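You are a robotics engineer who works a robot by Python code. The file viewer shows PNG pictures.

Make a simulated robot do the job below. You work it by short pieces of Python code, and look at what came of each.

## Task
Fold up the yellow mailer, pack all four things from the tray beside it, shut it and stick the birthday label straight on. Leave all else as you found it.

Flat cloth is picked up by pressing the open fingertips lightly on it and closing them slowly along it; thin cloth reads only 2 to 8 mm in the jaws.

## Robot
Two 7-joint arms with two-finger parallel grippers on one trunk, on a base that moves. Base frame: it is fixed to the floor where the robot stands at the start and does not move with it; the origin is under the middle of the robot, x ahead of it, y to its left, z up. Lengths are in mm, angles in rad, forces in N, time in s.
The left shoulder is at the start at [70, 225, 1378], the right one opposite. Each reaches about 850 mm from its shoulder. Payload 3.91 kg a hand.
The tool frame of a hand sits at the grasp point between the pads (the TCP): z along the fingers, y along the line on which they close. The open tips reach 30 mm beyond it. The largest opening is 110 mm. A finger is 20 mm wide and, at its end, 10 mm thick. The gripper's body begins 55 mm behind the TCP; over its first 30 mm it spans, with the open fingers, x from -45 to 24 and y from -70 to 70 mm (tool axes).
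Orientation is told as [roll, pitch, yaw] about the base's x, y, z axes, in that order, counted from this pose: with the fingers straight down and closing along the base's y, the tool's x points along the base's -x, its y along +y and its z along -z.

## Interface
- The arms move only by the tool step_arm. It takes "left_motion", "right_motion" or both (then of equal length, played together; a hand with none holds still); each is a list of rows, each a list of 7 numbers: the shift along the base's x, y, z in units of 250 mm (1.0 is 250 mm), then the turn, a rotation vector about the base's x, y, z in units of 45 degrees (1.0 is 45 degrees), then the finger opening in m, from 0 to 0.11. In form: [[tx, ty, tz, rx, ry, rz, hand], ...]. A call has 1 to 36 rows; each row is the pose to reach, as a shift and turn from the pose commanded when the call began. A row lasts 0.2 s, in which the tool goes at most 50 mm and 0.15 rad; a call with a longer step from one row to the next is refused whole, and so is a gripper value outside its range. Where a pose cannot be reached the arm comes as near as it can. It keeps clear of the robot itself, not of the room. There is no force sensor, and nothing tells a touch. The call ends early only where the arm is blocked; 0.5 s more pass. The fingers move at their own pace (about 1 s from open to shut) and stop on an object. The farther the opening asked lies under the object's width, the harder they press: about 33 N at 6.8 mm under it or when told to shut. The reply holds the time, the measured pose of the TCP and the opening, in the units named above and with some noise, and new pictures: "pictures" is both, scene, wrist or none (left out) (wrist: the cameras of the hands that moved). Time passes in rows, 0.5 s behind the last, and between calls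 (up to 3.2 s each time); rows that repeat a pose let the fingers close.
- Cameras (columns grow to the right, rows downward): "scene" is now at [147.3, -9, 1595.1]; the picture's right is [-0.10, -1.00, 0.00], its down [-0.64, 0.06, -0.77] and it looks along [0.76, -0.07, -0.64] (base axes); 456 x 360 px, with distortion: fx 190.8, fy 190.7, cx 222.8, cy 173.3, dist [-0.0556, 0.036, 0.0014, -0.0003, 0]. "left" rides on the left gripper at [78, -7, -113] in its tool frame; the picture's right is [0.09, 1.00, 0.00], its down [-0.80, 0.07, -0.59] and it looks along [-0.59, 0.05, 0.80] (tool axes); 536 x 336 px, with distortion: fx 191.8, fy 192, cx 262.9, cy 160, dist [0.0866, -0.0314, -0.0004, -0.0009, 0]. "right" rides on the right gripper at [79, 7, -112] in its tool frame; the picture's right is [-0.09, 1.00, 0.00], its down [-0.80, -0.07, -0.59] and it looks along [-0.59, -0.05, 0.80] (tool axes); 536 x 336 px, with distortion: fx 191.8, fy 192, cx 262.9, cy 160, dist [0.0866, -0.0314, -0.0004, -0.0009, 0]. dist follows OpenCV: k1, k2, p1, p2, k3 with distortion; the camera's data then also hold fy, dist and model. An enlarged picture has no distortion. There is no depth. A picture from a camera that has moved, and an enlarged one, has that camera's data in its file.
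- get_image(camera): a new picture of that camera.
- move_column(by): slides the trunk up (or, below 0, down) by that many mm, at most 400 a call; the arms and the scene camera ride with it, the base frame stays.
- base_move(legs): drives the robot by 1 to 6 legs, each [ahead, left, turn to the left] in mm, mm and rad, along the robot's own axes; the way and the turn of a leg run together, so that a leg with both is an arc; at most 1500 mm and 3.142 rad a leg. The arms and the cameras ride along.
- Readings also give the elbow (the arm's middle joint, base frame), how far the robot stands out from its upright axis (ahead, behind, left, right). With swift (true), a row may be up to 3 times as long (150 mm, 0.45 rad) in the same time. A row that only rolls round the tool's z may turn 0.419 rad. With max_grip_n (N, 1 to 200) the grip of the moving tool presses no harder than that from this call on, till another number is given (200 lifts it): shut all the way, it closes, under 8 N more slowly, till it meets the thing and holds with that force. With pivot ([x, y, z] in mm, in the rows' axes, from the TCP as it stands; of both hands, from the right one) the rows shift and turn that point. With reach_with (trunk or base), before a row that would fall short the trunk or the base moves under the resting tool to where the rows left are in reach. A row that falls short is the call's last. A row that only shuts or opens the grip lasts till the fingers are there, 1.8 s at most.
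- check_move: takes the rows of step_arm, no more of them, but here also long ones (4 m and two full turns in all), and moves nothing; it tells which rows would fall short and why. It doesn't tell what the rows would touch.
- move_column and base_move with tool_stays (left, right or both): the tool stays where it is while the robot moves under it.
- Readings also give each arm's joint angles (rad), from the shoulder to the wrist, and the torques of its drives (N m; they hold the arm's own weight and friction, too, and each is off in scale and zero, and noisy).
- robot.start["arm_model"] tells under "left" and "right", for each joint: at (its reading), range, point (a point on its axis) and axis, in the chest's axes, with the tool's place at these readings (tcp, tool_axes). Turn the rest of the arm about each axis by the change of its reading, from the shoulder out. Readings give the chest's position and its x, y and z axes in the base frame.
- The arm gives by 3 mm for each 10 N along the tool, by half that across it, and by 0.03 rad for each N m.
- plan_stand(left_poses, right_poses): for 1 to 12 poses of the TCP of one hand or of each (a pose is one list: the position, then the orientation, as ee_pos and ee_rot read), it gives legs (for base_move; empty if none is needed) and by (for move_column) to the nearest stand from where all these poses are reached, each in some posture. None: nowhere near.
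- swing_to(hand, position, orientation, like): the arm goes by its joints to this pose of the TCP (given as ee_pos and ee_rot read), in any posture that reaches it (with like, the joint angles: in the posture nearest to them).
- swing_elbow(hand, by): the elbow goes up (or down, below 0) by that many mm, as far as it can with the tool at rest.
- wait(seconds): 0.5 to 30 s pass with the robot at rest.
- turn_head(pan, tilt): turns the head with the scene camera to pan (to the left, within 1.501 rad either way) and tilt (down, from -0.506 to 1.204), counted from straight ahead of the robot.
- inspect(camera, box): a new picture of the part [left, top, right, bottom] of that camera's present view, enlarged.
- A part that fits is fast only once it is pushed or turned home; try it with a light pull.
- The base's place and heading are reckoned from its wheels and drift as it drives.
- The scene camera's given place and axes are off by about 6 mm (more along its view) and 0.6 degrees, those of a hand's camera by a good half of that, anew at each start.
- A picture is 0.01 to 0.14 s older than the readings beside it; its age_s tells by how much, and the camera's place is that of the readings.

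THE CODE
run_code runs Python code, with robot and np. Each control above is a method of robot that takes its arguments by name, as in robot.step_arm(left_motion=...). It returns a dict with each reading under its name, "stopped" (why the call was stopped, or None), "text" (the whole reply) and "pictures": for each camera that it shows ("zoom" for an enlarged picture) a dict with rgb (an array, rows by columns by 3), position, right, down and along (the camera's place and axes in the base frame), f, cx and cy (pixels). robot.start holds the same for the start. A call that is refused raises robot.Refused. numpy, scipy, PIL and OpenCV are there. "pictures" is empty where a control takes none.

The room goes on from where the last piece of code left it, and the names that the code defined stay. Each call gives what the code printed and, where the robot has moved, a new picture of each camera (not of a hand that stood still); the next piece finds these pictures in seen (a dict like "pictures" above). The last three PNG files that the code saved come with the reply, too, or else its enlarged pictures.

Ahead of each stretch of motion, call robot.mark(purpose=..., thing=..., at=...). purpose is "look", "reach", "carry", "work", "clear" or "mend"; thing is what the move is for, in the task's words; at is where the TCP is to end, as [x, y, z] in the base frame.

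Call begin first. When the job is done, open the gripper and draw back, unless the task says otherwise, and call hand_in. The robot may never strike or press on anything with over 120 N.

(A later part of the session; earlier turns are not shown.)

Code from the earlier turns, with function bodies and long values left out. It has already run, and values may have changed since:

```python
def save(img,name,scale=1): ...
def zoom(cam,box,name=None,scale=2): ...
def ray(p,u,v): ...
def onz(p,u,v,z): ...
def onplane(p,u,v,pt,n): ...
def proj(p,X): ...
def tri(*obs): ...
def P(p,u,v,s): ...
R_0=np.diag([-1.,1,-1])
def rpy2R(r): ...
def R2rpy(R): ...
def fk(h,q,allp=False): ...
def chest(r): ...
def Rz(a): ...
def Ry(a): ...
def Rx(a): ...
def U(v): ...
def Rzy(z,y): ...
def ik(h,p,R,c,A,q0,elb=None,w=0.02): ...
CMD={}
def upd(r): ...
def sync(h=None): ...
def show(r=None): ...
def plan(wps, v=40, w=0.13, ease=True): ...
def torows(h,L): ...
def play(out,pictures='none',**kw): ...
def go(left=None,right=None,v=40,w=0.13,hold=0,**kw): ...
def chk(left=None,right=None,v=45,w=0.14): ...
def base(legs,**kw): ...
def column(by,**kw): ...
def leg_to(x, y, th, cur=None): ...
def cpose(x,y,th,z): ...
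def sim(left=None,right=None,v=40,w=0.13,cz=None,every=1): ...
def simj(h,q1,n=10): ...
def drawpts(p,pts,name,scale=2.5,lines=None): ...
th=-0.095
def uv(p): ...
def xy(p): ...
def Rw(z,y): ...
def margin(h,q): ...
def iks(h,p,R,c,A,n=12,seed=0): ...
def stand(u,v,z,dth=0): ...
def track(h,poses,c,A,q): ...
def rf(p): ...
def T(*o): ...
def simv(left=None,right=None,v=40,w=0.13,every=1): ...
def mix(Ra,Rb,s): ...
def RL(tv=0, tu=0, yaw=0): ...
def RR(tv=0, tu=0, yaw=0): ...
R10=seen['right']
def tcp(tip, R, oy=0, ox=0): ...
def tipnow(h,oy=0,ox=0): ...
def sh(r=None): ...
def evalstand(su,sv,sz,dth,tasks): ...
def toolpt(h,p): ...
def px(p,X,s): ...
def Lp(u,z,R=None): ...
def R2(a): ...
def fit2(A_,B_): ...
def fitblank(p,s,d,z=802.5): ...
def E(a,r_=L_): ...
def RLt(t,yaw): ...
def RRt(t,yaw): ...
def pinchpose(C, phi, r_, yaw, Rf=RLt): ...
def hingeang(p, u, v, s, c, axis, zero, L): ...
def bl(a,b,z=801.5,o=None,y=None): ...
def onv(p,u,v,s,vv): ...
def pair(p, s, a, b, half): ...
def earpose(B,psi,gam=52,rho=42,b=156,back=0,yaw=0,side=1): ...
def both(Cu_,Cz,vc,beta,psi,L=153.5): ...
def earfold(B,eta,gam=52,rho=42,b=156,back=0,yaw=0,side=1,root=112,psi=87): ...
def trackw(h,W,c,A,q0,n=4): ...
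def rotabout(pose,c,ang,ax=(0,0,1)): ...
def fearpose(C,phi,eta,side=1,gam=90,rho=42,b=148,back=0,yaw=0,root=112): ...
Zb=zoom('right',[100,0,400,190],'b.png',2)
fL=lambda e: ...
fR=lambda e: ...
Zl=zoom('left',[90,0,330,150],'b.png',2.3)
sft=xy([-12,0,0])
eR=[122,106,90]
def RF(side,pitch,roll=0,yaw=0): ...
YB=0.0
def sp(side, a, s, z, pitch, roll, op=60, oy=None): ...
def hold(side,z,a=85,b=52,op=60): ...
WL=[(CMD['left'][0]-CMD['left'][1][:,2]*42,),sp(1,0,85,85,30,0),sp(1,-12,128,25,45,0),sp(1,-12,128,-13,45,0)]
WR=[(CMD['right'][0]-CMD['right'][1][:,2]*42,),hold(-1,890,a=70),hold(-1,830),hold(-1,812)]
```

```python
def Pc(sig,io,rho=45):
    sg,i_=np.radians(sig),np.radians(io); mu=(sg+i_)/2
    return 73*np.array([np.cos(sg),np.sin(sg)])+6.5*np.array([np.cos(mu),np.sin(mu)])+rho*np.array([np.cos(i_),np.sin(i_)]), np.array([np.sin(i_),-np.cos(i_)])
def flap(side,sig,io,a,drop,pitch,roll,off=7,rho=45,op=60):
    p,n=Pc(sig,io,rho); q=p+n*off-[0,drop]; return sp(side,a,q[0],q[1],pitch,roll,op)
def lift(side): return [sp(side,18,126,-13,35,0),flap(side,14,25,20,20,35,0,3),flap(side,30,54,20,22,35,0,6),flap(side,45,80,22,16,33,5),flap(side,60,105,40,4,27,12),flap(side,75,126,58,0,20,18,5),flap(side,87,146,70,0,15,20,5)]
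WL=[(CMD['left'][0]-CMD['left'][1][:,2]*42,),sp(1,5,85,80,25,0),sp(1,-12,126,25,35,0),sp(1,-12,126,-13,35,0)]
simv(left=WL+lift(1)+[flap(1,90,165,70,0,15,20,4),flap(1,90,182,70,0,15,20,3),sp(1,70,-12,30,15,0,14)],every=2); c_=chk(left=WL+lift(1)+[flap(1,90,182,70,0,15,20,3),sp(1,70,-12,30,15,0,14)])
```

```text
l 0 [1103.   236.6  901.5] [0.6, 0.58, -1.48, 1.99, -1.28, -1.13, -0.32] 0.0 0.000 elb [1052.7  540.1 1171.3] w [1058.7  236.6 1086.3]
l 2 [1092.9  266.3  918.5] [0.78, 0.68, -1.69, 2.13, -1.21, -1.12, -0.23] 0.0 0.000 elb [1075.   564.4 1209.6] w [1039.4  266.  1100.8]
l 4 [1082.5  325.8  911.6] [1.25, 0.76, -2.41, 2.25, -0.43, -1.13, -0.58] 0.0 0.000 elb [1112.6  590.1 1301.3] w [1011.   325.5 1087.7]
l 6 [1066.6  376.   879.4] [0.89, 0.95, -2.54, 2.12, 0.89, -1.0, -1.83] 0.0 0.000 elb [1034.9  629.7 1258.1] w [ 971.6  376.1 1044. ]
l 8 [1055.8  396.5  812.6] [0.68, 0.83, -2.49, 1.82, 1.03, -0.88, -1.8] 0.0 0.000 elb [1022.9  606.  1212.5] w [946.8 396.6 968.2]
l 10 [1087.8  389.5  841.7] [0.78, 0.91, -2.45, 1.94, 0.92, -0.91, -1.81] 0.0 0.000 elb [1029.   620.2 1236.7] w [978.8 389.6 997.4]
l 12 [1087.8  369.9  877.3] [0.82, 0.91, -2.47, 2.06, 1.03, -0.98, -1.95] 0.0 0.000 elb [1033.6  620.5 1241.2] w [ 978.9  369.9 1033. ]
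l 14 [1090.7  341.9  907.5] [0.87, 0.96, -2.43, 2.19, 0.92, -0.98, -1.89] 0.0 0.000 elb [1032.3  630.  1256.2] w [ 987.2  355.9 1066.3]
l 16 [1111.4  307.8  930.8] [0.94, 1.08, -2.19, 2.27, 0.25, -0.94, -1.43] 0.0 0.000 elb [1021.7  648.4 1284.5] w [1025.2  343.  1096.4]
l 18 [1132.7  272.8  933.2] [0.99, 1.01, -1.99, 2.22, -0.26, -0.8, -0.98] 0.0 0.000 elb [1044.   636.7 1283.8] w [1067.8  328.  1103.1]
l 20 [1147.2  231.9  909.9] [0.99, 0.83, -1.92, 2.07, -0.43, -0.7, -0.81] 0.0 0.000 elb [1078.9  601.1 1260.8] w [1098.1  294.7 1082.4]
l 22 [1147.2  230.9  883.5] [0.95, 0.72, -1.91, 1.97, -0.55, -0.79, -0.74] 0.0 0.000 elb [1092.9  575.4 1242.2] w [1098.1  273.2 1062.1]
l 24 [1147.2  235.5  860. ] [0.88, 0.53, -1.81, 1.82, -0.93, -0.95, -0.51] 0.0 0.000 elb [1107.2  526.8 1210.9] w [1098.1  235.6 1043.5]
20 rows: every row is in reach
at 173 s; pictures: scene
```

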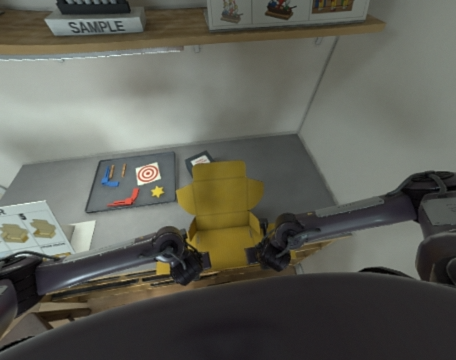

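```python
robot.mark(purpose='reach',thing='left side flap',at=list(WL[-1][0]))
r=go(left=WL,right=WR,v=[25,30,30,22],w=0.11); sh(r)
Za=zoom('scene',[130,150,310,290],'a.png',2.5); Zl=zoom('left',[130,0,400,190],'b.png',2)
```

```text
l tcp [1054.6  398.2  813. ] tip [1071.7  398.2  788.4] open 59.8 err [-1.2  1.7  0.4] rot err [-1.6  1.9 -0.7] elb [1002.3  616.3 1212.7]
   q [0.56, 0.894, -2.344, 1.826, 1.03, -0.824, -1.897] tau [3.48, 4.84, 2.32, 6.7, 0.93, 0.05, 0.1]
r tcp [1162.4   73.6  843.1] tip [1170.1   73.5  814.1] open 59.8 err [0.1 2.1 2.1] rot err [-1.9  0.8 -1.1] elb [1110.3 -208.5 1222. ]
   q [0.901, 0.599, -1.883, 1.803, -0.766, -0.911, -0.628] tau [12.56, 2.18, 4.07, 4.27, 0.46, -0.04, -0.12]
t 177.0 chest [ 842.5  167.3 1386.7] out [388.0, 265.0, 531.0, 450.0]
at 177 s; pictures: scene, right, left, a.png, b.png
```

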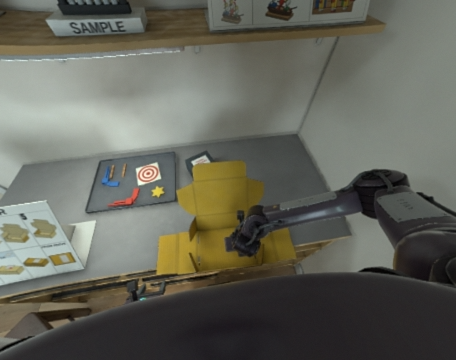

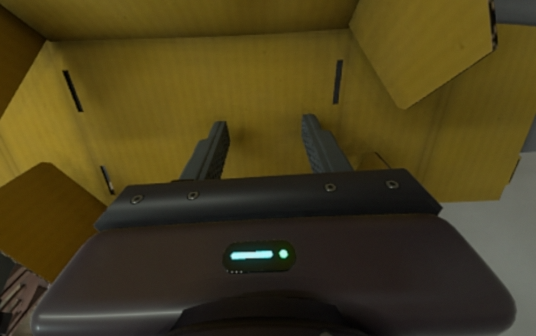

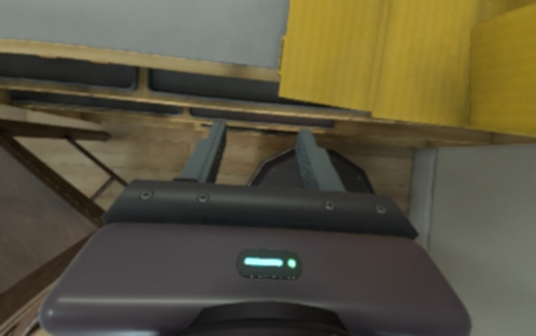

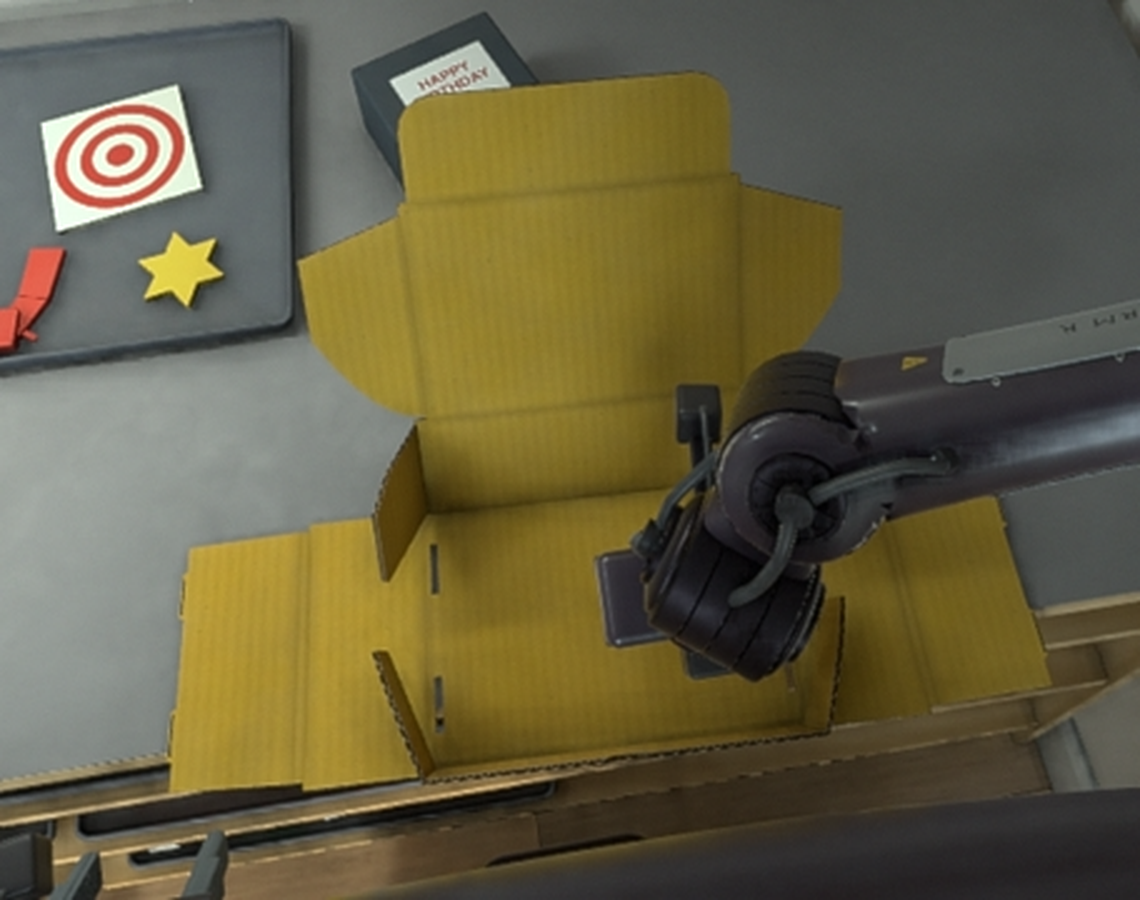

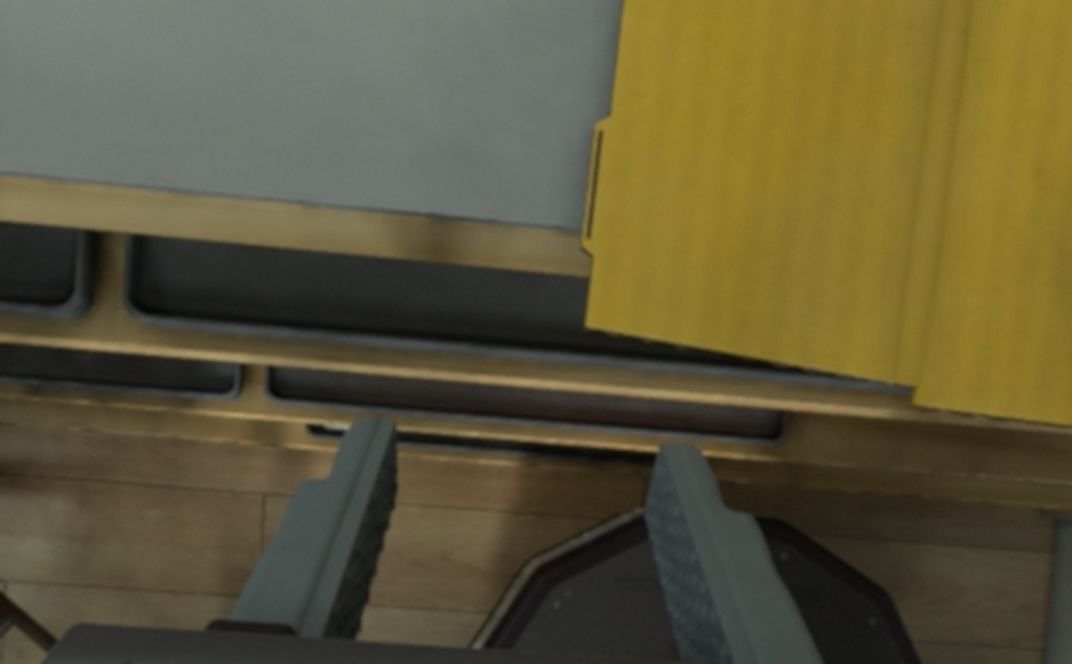

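```python
S=robot.get_image(camera='scene')['pictures']['scene']; save(S['rgb'],'s.png',2.5)
Za=zoom('scene',[110,80,330,254],'za.png',2.5)
print(Za['rgb'].shape)
L=robot.get_image(camera='left')['pictures']['left']; save(L['rgb'],'l.png',2)
sh()
```

```text
(360, 456, 3)
l tcp [1054.6  398.2  813. ] tip [1071.7  398.2  788.4] open 59.8 err [-1.2  1.7  0.4] rot err [-1.6  1.9 -0.7] elb [1002.3  616.3 1212.7]
   q [0.56, 0.894, -2.344, 1.826, 1.03, -0.824, -1.897] tau [3.48, 4.84, 2.32, 6.7, 0.93, 0.05, 0.1]
r tcp [1162.4   73.6  843.1] tip [1170.1   73.5  814.1] open 59.8 err [0.1 2.1 2.1] rot err [-1.9  0.8 -1.1] elb [1110.3 -208.5 1222. ]
   q [0.901, 0.599, -1.883, 1.803, -0.766, -0.911, -0.628] tau [12.56, 2.18, 4.07, 4.27, 0.46, -0.04, -0.12]
t 177.0 chest [ 842.5  167.3 1386.7] out [388.0, 265.0, 531.0, 450.0]
at 177 s; pictures: s.png, za.png, l.png
```

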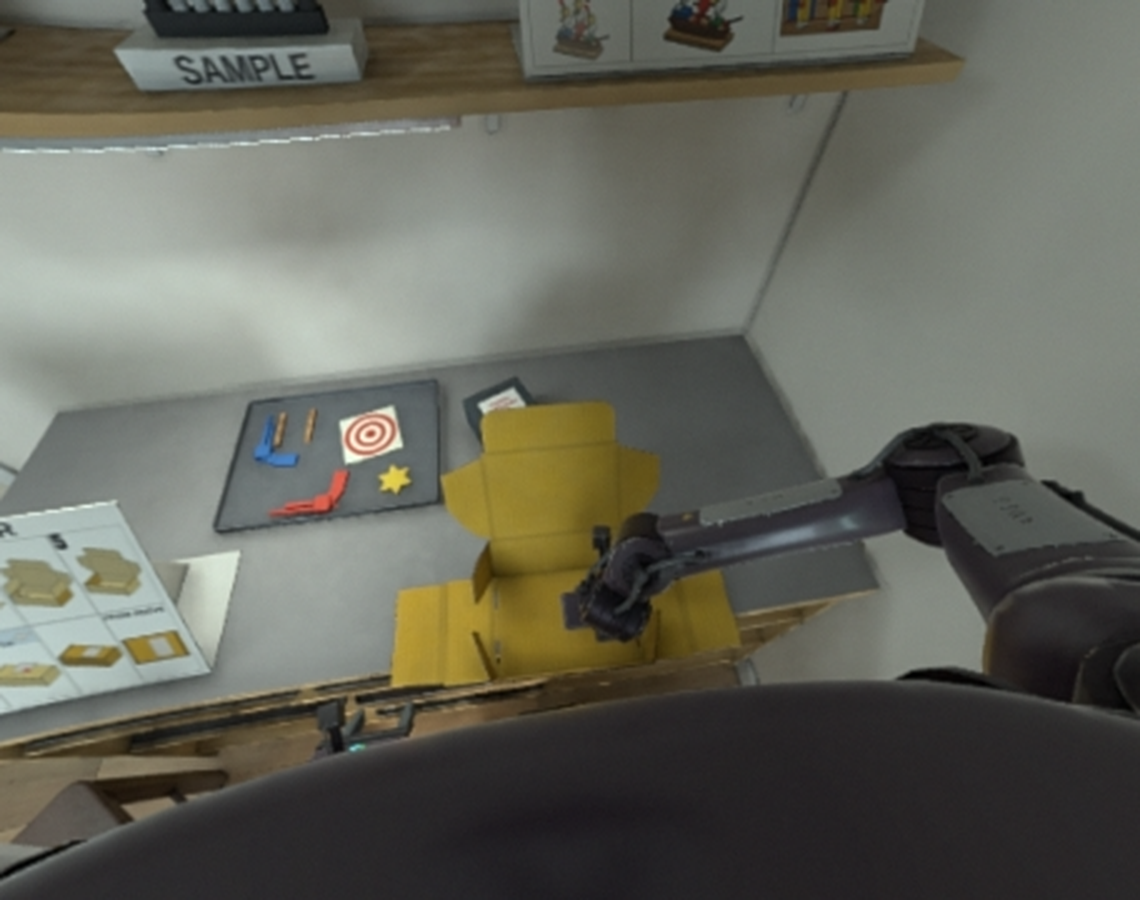

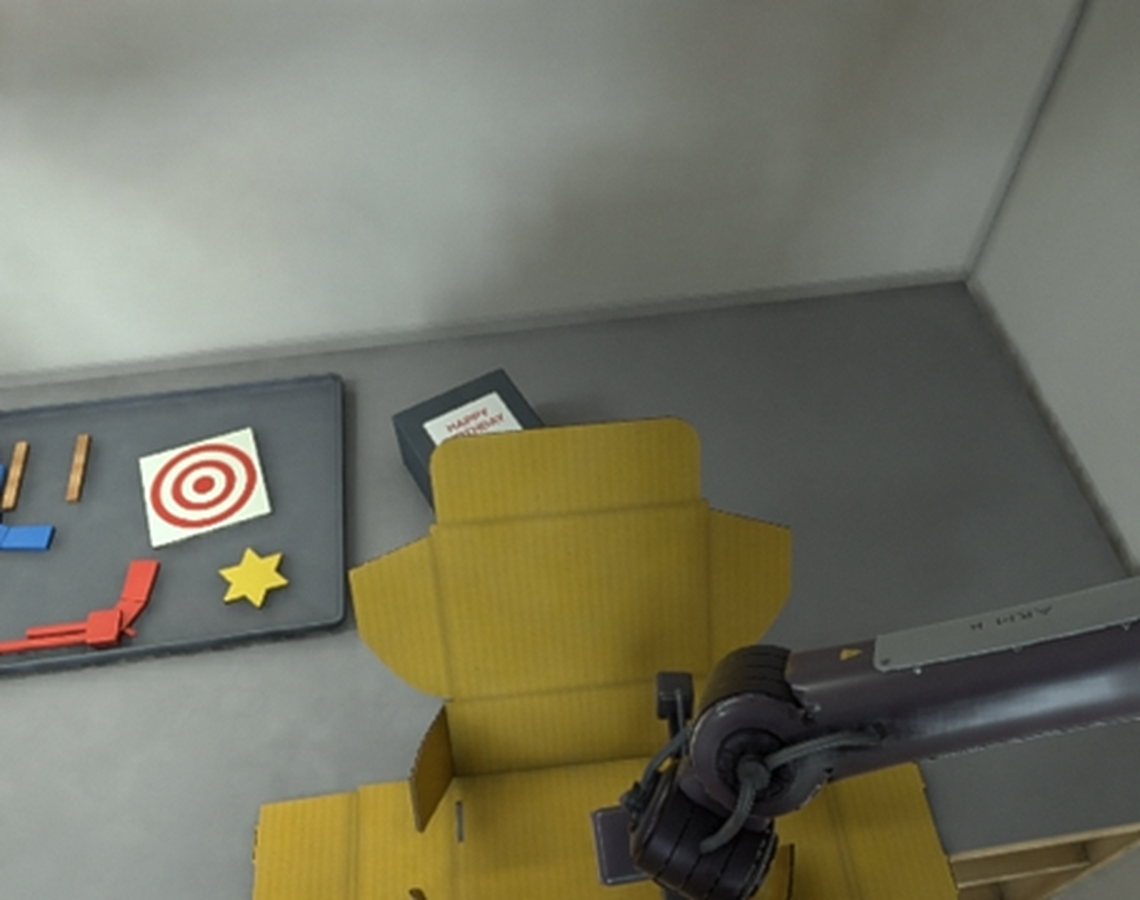

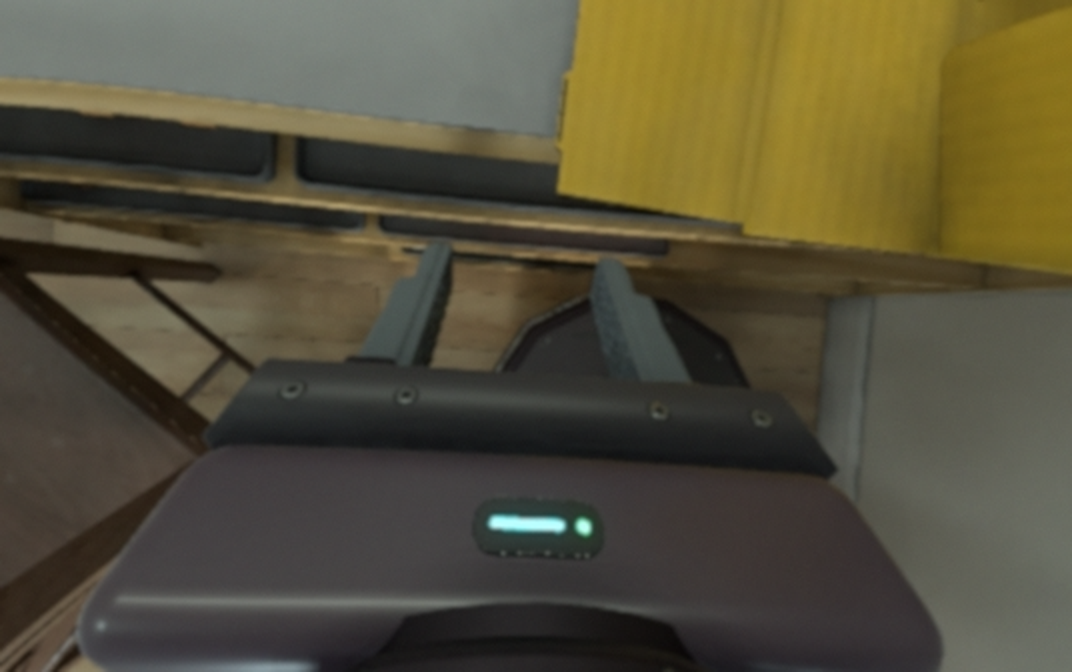

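```python
Za=zoom('scene',[145,165,315,299],'za.png',2.5)
Rp=robot.get_image(camera='right')['pictures']['right']; save(Rp['rgb'],'r.png',2)
```

```text
at 177 s; pictures: za.png, r.png
```

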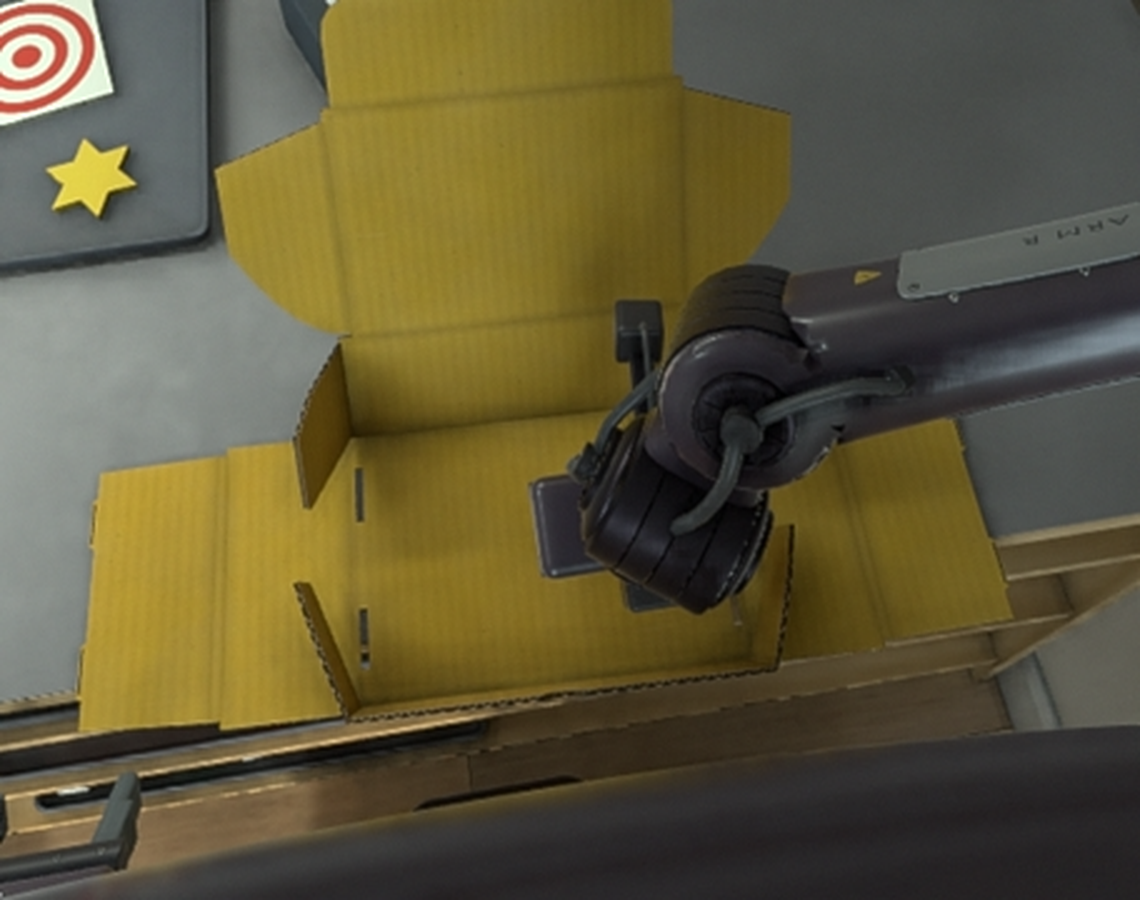

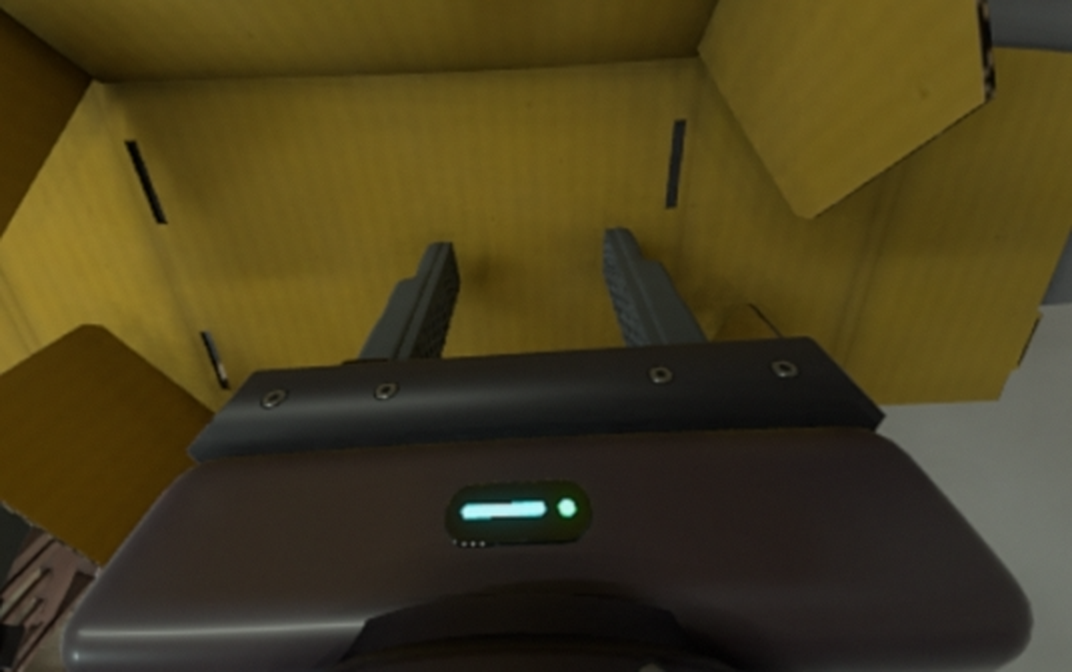

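```python
fitblank(Za,2.5,dict(slotBLf=(358,468),slotBLn=(360,521),slotFLf=(364,608),slotFLn=(366,667),inBL=(101,473),inFL=(79,731),inFR=(1011,619),inBR=(956,420)))
fitblank(Rp,2,dict(slotBLf=(130,141),slotBLn=(162,222),slotFLf=(205,332),slotFLn=(226,388),slotBRf=(680,121),slotBRn=(671,208),inFR=(999,399)))
for n,a in dict(inFL=(558,192),sp=(744,222),sideFL=(745,236),edge=(560,140)).items(): print(n,uv(onz(*P(L,*a,2),802.5)))
for n,a in dict(slotBLf=(130,141),slotBLn=(162,222),slotFLf=(205,332),slotFLn=(226,388),slotBRf=(680,121),slotBRn=(671,208),inFR=(999,399)).items(): print(n,uv(onz(*P(Rp,*a,2),802.5)))
print(T(P(Za,358,468,2.5),P(Rp,130,141,2)),T(P(Za,360,521,2.5),P(Rp,162,222,2)),T(P(Za,79,731,2.5),P(L,558,192,2)),T(P(Za,1011,619,2.5),P(Rp,999,399,2)))
# ear tips
print('earBL low tip',T(P(Za,306,507,2.5),P(Rp,0,238,2)))
print('earFL',T(P(Za,300,584,2.5),P(L,950,52,2)))
```

```text
origin [1079.8  120.7] yaw -0.060 res [ 3.2  1.7  1.9  1.6  3.   2.3 10.3 13. ]
origin [1088.6  121.9] yaw -0.047 res [1.6 1.2 1.8 1.4 2.5 2.3 0.8]
inFL [1102.7  386.7  802.5]
sp [1096.7  313.8  802.5]
sideFL [1091.4  312.8  802.5]
edge [1121.8  387.5  802.5]
slotBLf [1228.   221.8  802.5]
slotBLn [1197.5  223.   802.5]
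slotFLf [1147.7  225.3  802.5]
slotFLn [1117.6  226.7  802.5]
slotBRf [1218.3   10.2  802.5]
slotBRn [1186.9   11.4  802.5]
inFR [1084.8 -143.2  802.5]
(array([1226.2,  222.8,  800.2]), [2.1, 2.1]) (array([1194.9,  224.4,  799.2]), [2.8, 2.8]) (array([1102.5,  385.9,  798.8]), [1.3, 1.3]) (array([1082.8, -147.2,  799.6]), [0.3, 0.3])
earBL low tip (array([1196.9,  251.7,  833.4]), [2.0, 2.0])
earFL (array([1155.6,  258. ,  818.1]), [0.9, 0.9])
at 177 s; pictures: none, as the robot has not moved
```

```python
OB=np.array([1085.,120.5]); YB=-0.043
for a in [(300,112),(430,125),(100,88),(555,138)]: print(uv(onz(*P(L,*a,2),800)))
pts=[toolpt('left',[x,y,30]) for x in(-10,10) for y in(-40,-30,30,40)]
drawpts(L,np.array(pts+[xy(bl(7,265.4)),xy(bl(1,188)),xy(bl(149,265))]),'l.png',2)
print(RF(1,35,0,0).round(2))
def cpt(side,s,z,pitch,roll,a=7,back=20,op=60,yaw=None):
    R=RF(side,pitch,roll,YB if yaw is None else yaw)
    return (xy(bl(a,side*(112+s),801+z))-R@np.array([10,side*(op/2+10),30-back]),R,op/1000)
def cfl(side,sig,io,pitch,roll,a=7,back=20,rho=45,op=60,yaw=None,off=1.5):
    p,n=Pc(sig,io,rho); q=p+n*off; return cpt(side,q[0],q[1],pitch,roll,a,back,op,yaw)
def lift2(side):
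    y0=side*0.06
    return [cpt(side,124,-5,35,0,yaw=y0),cfl(side,12,21,35,0,yaw=y0),cfl(side,26,46,35,8,yaw=y0),cfl(side,40,70,35,18),cfl(side,55,96,33,25,a=9,back=15),cfl(side,68,116,27,25,a=36,back=4),cfl(side,80,135,20,22,a=62,back=0)]
def tips(p,side):
    P_,R,o=p; o=o*1000
    return [np.round(uv(P_+R@np.array([x,y,30])),0).tolist() for x,y in((10,side*(o/2+10)),(-10,side*(o/2+10)),(10,-side*(o/2+10)),(-10,-side*(o/2+10)))]
for p in lift2(1): print(tips(p,1))
for p in [flap(1,87,146,70,0,15,20,5),flap(1,90,165,70,0,15,20,4),flap(1,90,182,70,0,15,20,3)]: print(tips(p,1))
chk(left=lift2(1))
simv(left=lift2(1),every=3)
```

```text
[1122.5  482.9  800. ]
[1123.4  436.7  800. ]
[1122.9  549.3  800. ]
[1123.5  389.2  800. ]
[[ 0.8 -0.1  0.6]
 [-0.1 -1.  -0.1]
 [ 0.6 -0.  -0.8]]
[[1114.0, 357.0, 780.0], [1097.0, 356.0, 768.0], [1109.0, 437.0, 780.0], [1092.0, 436.0, 768.0]]
[[1113.0, 353.0, 816.0], [1097.0, 352.0, 805.0], [1109.0, 433.0, 816.0], [1092.0, 432.0, 805.0]]
[[1113.0, 334.0, 852.0], [1097.0, 331.0, 841.0], [1108.0, 413.0, 841.0], [1092.0, 410.0, 829.0]]
[[1111.0, 303.0, 879.0], [1095.0, 300.0, 869.0], [1115.0, 379.0, 855.0], [1098.0, 376.0, 844.0]]
[[1108.0, 267.0, 901.0], [1092.0, 263.0, 891.0], [1112.0, 339.0, 867.0], [1095.0, 335.0, 857.0]]
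[[1128.0, 238.0, 913.0], [1110.0, 235.0, 905.0], [1131.0, 310.0, 879.0], [1113.0, 307.0, 871.0]]
[[1151.0, 210.0, 912.0], [1132.0, 208.0, 906.0], [1154.0, 284.0, 882.0], [1135.0, 282.0, 876.0]]
[[1168.0, 192.0, 913.0], [1148.0, 191.0, 908.0], [1171.0, 267.0, 886.0], [1152.0, 266.0, 881.0]]
[[1167.0, 179.0, 899.0], [1148.0, 178.0, 894.0], [1170.0, 254.0, 871.0], [1151.0, 253.0, 867.0]]
[[1167.0, 175.0, 884.0], [1148.0, 175.0, 879.0], [1170.0, 251.0, 857.0], [1151.0, 250.0, 852.0]]
8 rows: every row is in reach
l 0 [1085.8  395.1  798.5] [0.57, 0.87, -2.24, 1.76, 0.86, -0.87, -1.75] 0.0 0.000 elb [1003.8  612.8 1207.6] w [977.1 388.6 954.1]
l 3 [1084.9  374.3  865. ] [0.65, 1.01, -2.28, 2.02, 0.91, -0.8, -1.82] 0.0 0.000 elb [ 996.   640.4 1242.9] w [ 974.9  389.4 1019.1]
l 6 [1085.7  312.2  901.6] [0.75, 1.09, -2.28, 2.13, 0.69, -0.55, -1.65] 0.0 0.000 elb [ 996.9  652.  1265.6] w [ 985.3  384.  1046. ]
l 9 [1133.2  256.9  920. ] [0.98, 0.97, -2.03, 2.16, -0.15, -0.71, -1.06] 0.0 0.000 elb [1051.   630.9 1276.4] w [1071.3  326.6 1085.5]
at 177 s; pictures: scene, l.png
```

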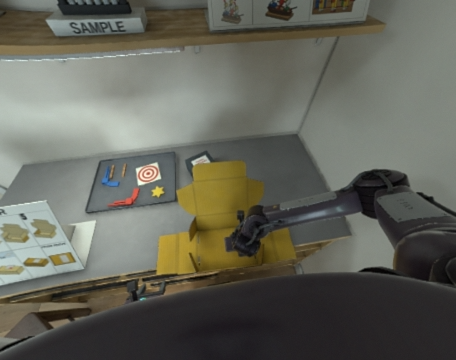

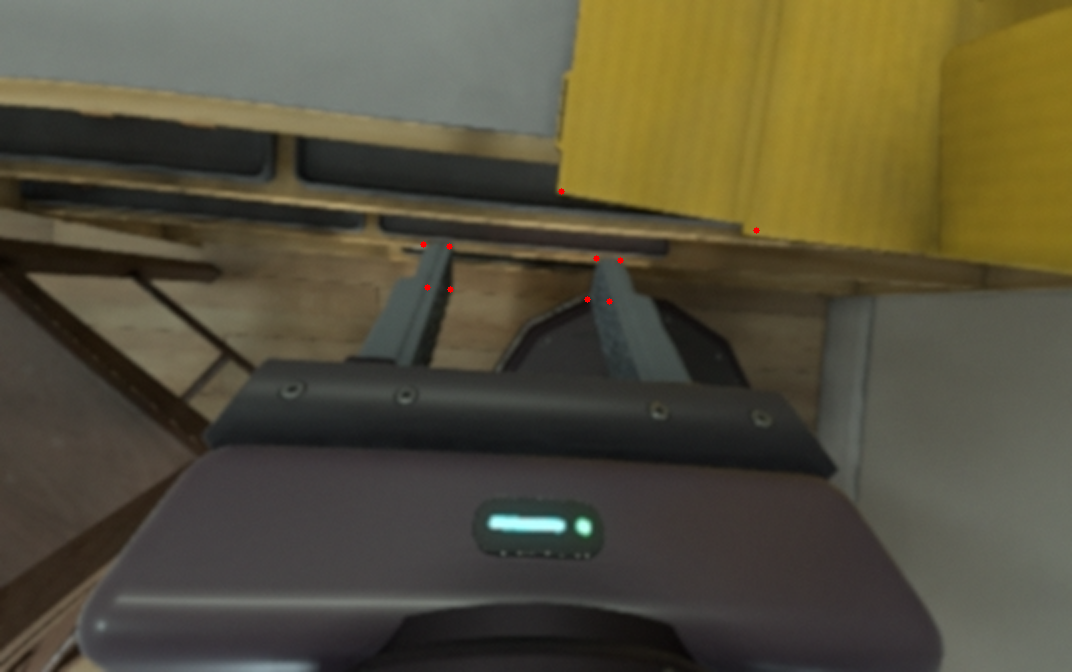

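```python
LP=lift2(1)
robot.mark(purpose='reach',thing='left side flap of the yellow mailer',at=list(LP[0][0]))
r=go(left=[LP[0]],right=[hold(-1,806),hold(-1,800.5)],v=25,pictures='none'); sh(r)
robot.mark(purpose='work',thing='left side flap of the yellow mailer',at=list(LP[4][0]))
r=go(left=LP[1:5],v=20,pictures='none'); sh(r)
Za=zoom('scene',[145,165,315,299],'za.png',2.5)
```

```text
l tcp [1085.9  394.7  800. ] tip [1103.   395.7  775.4] open 59.8 err [ 0.  -0.4  1.5] rot err [-1.6 -0.2 -0.7] elb [ 989.4  620.9 1204.6]
   q [0.473, 0.908, -2.126, 1.775, 0.871, -0.829, -1.838] tau [3.32, 5.03, 2.89, 6.51, 0.91, 0.1, 0.11]
r tcp [1160.9   66.6  835.6] tip [1168.7   66.2  806.6] open 59.8 err [1.  1.4 0.6] rot err [-2.9 -0.1  2.6] elb [1105.4 -212.8 1218. ]
   q [0.887, 0.607, -1.887, 1.791, -0.745, -0.915, -0.614] tau [11.94, 1.89, 3.91, 3.98, 0.44, 0.09, -0.21]
t 177.7 chest [ 842.7  167.  1386.7] out [387.0, 265.0, 530.0, 453.0]
l tcp [1085.   313.8  902.8] tip [1100.9  302.5  880. ] open 59.7 err [-0.7  1.6  1.2] rot err [ 0.5 -0.7 -2. ] elb [ 978.3  660.8 1263.9]
   q [0.621, 1.136, -2.157, 2.154, 0.677, -0.524, -1.714] tau [3.29, 3.82, 4.05, 8.16, 0.94, 0.72, 0.06]
r tcp [1160.5   66.1  836. ] tip [1168.2   65.7  807. ] open 59.6 err [0.5 0.8 1. ] rot err [-2.8  1.9  2.6] elb [1109.  -213.5 1218. ]
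   q [0.888, 0.611, -1.885, 1.798, -0.75, -0.915, -0.611] tau [11.68, 1.65, 3.68, 4.26, 0.51, 0.16, -0.17]
t 179.8 chest [ 843.2  167.7 1385.4] out [386.0, 265.0, 566.0, 453.0]
at 180 s; pictures: scene, right, left, za.png
```

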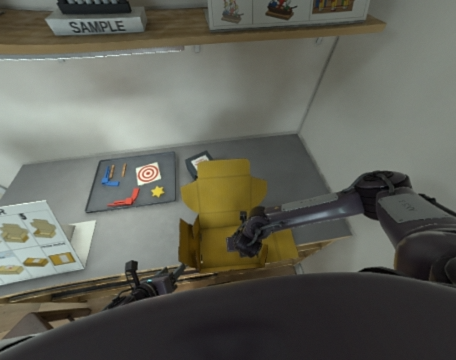

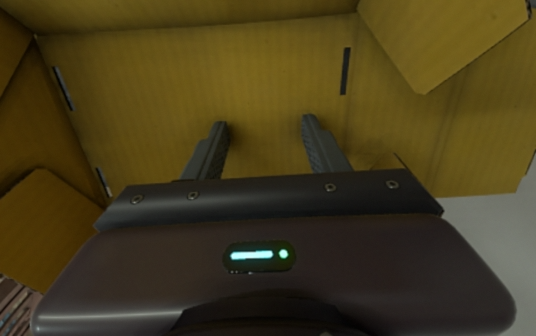

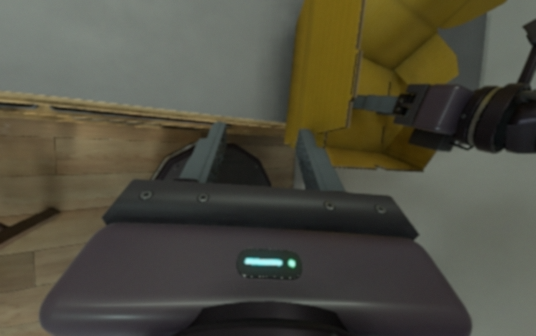

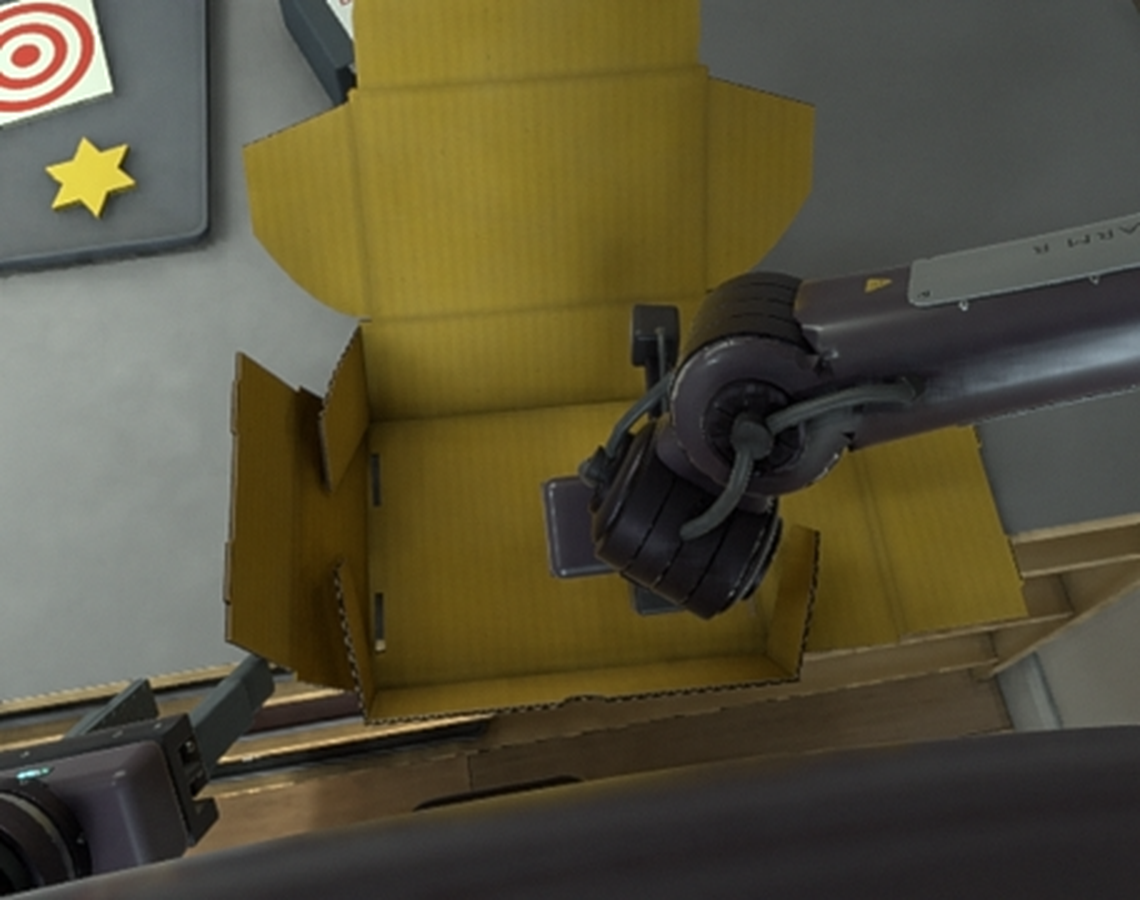

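```python
Rp=robot.get_image(camera='right')['pictures']['right']; save(Rp['rgb'],'r.png',2)
Zl=zoom('left',[250,0,480,190],'zl.png',2.5)
Zb=zoom('scene',[165,195,255,285],'zb.png',2.5)
print(Zl['rgb'].shape,Zb['rgb'].shape)
```

```text
(332, 536, 3) (360, 456, 3)
at 180 s; pictures: r.png, zl.png, zb.png
```

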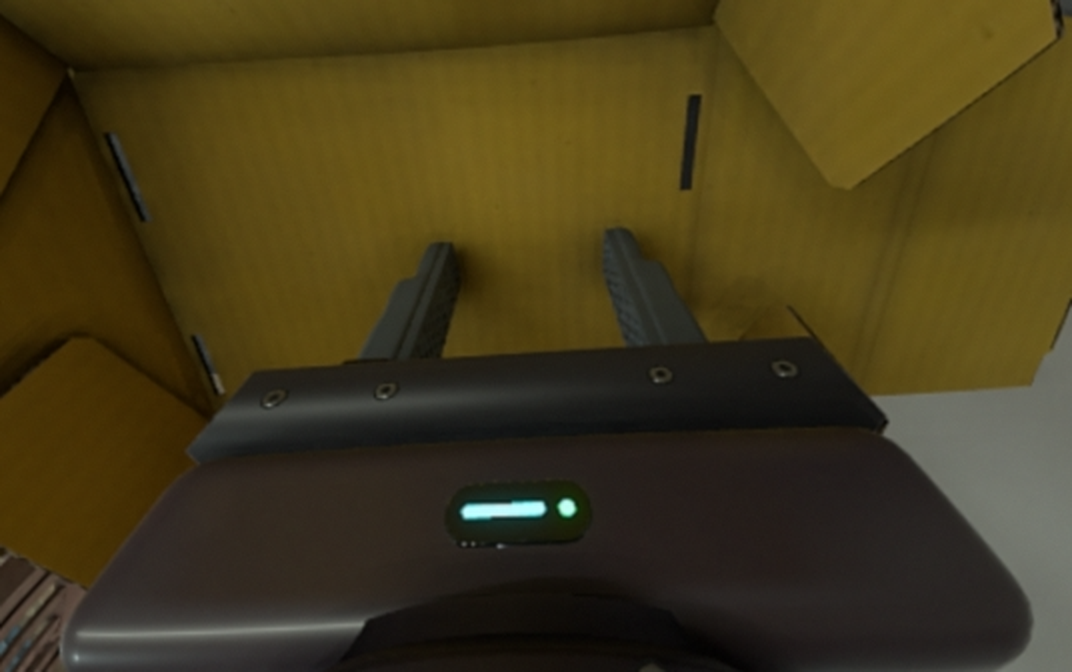

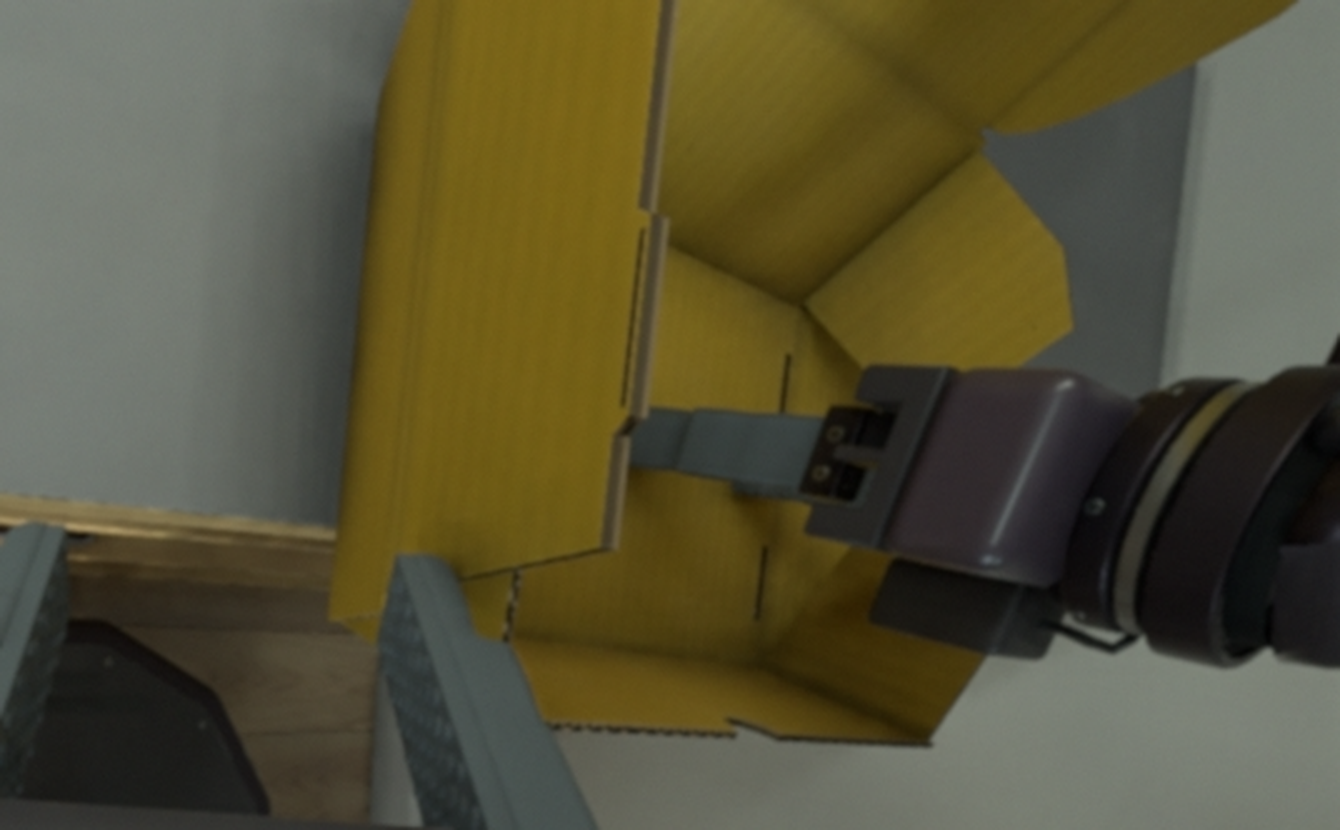

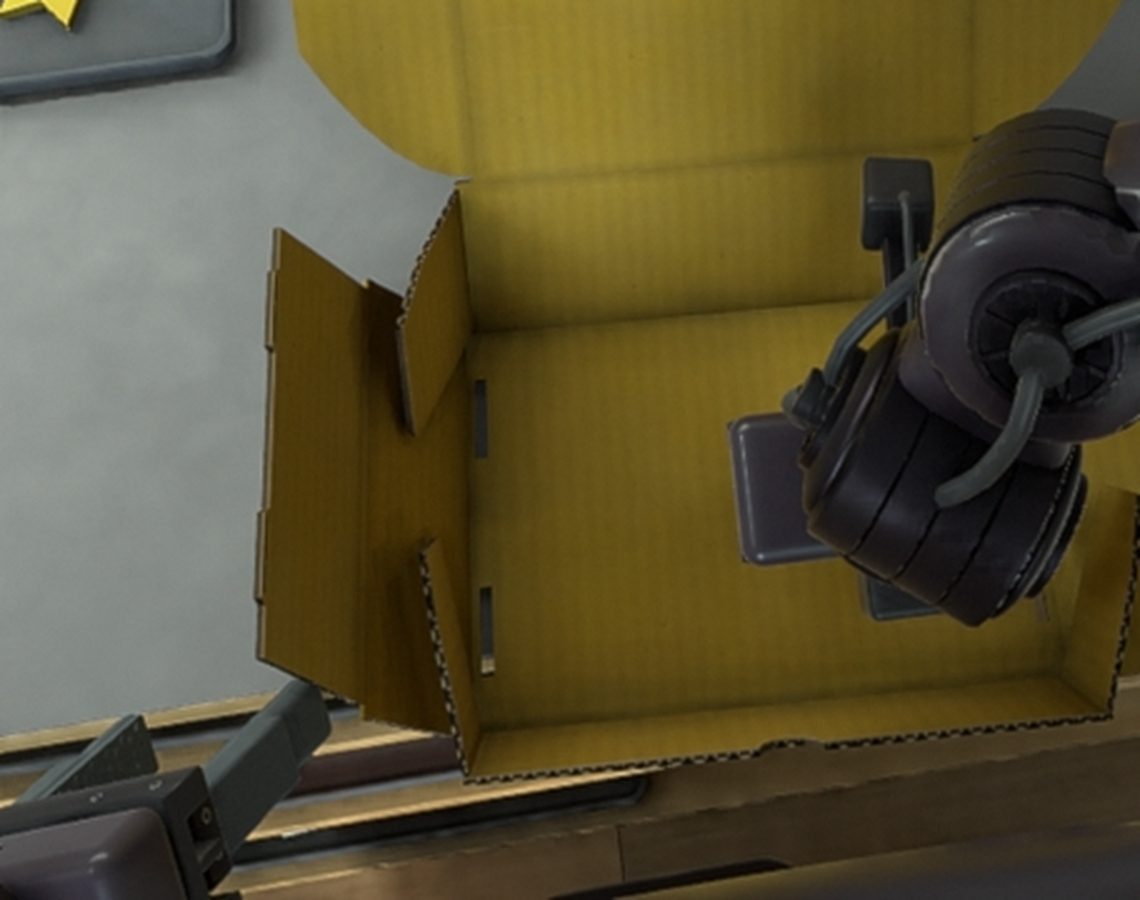

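```python
_plan=plan
def plan(wps,v=40,w=0.13,ease=True):
    n=max(len(L) for L in wps.values())
    return _plan({h:list(L)+[L[-1]]*(n-len(L)) for h,L in wps.items()},v,w)
o,y=fitblank(Rp,2,dict(slotBLf=(110,133),slotBLn=(145,220),slotFLf=(196,335),slotFLn=(220,393),slotBRf=(694,96),slotBRn=(686,189),inFR=(1032,383)))
fitblank(Za,2.5,dict(slotBLf=(374,453),slotBLn=(376,506),slotFLf=(379,593),slotFLn=(381,652),inFR=(1027,616)))
def ab(X): 
    q=R2(-YB)@(np.array(X[:2])-OB); return np.round([q[0],q[1],X[2]-801],1)
for n,obs in dict(slotBLf=[P(Zb,480,380,2.5),P(Rp,110,133,2)],slotFLf=[P(Zb,486,588,2.5),P(Rp,196,335,2)],slotBRf=[P(Zl,788,355,2.5),P(Rp,694,96,2)],
   flapF=[P(Zb,261,657,2.5),P(Zl,610,548,2.5)],frontR=[P(Zb,1110,715,2.5),P(Zl,930,744,2.5)],earFLlow=[P(Zb,436,540,2.5),P(Rp,82,337,2)],earBLlow=[P(Zb,413,434,2.5),P(Rp,-10,205,2)],notchL=[P(Zb,762,752,2.5),P(Zl,735,735,2.5)]).items():
    X,e=T(*obs); print(n,X,e,ab(X))
```

```text
origin [1094.   114.1] yaw -0.060 res [1.2 1.  0.6 0.5 0.4 0.5 0.6]
origin [1088.8  110.6] yaw -0.054 res [1.8 0.9 0.6 0.9 0.4]
slotBLf [1232.8  211.3  803.1] [2.8, 2.8] [143.8  97.1   2.1]
slotFLf [1151.1  216.4  801.8] [3.3, 3.3] [61.9 98.6  0.8]
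slotBRf [1219.8   -5.2  795.1] [3.0, 3.0] [ 140.1 -119.8   -5.9]
flapF [1105.2  276.1  942.6] [0.2, 0.2] [ 13.5 156.3 141.6]
frontR [1059.9   -1.8  862.8] [1.6, 1.6] [ -19.8 -123.3   61.8]
earFLlow [1164.5  231.5  829.3] [2.7, 2.7] [ 74.6 114.3  28.3]
earBLlow [1210.2  238.4  827.6] [6.0, 6.0] [120.  123.1  26.6]
notchL [1066.1  120.3  865.1] [1.0, 1.0] [-18.9  -1.   64.1]
at 180 s; pictures: none, as the robot has not moved
```

```python
OB=np.array([1092.,113.]); YB=-0.058
p1=cpt(1,24,120,27,25,a=34,back=0); p2=cpt(1,-8,122,20,22,a=66,back=0)
print(tips(p1,1),tips(p2,1))
robot.mark(purpose='work',thing='base of the yellow mailer (hold it down)',at=list(hold(-1,800.5,a=82)[0]))
r=go(right=[hold(-1,806,a=82),hold(-1,800.5,a=82)],v=25,pictures='none')
robot.mark(purpose='work',thing='left side flap of the yellow mailer',at=list(p2[0]))
r=go(left=[p1,p2],v=20,pictures='none'); sh(r)
Zb=zoom('scene',[165,195,255,285],'zb.png',2.5)
Rp=robot.get_image(camera='right')['pictures']['right']; save(Rp['rgb'],'r.png',2)
L=robot.get_image(camera='left')['pictures']['left']; save(L['rgb'],'l.png',2)
```

```text
[[1134.0, 247.0, 921.0], [1116.0, 244.0, 913.0], [1138.0, 319.0, 887.0], [1120.0, 316.0, 879.0]] [[1164.0, 213.0, 923.0], [1145.0, 212.0, 917.0], [1168.0, 287.0, 893.0], [1149.0, 286.0, 887.0]]
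l tcp [1146.9  261.2  931.5] tip [1156.4  249.9  905.4] open 59.6 err [-0.1  0.7  0.5] rot err [-2.9  1.5 -5. ] elb [1036.6  641.5 1278.9]
   q [0.92, 1.028, -1.899, 2.185, -0.255, -0.682, -1.075] tau [7.82, 2.19, 7.04, 7.64, 1.07, 0.22, 0.14]
r tcp [1163.1   59.2  834.5] tip [1171.    58.8  805.5] open 59.9 err [0.  2.4 5. ] rot err [ 0.8 -3.2  3.7] elb [1104.5 -219.8 1222.6]
   q [0.892, 0.63, -1.895, 1.798, -0.719, -0.911, -0.627] tau [9.25, 3.45, 1.25, 1.77, 0.15, 0.25, -0.11]
t 182.2 chest [ 842.3  167.5 1386.3] out [388.0, 265.0, 543.0, 459.0]
at 182 s; pictures: scene, right, left, zb.png, r.png, l.png
```

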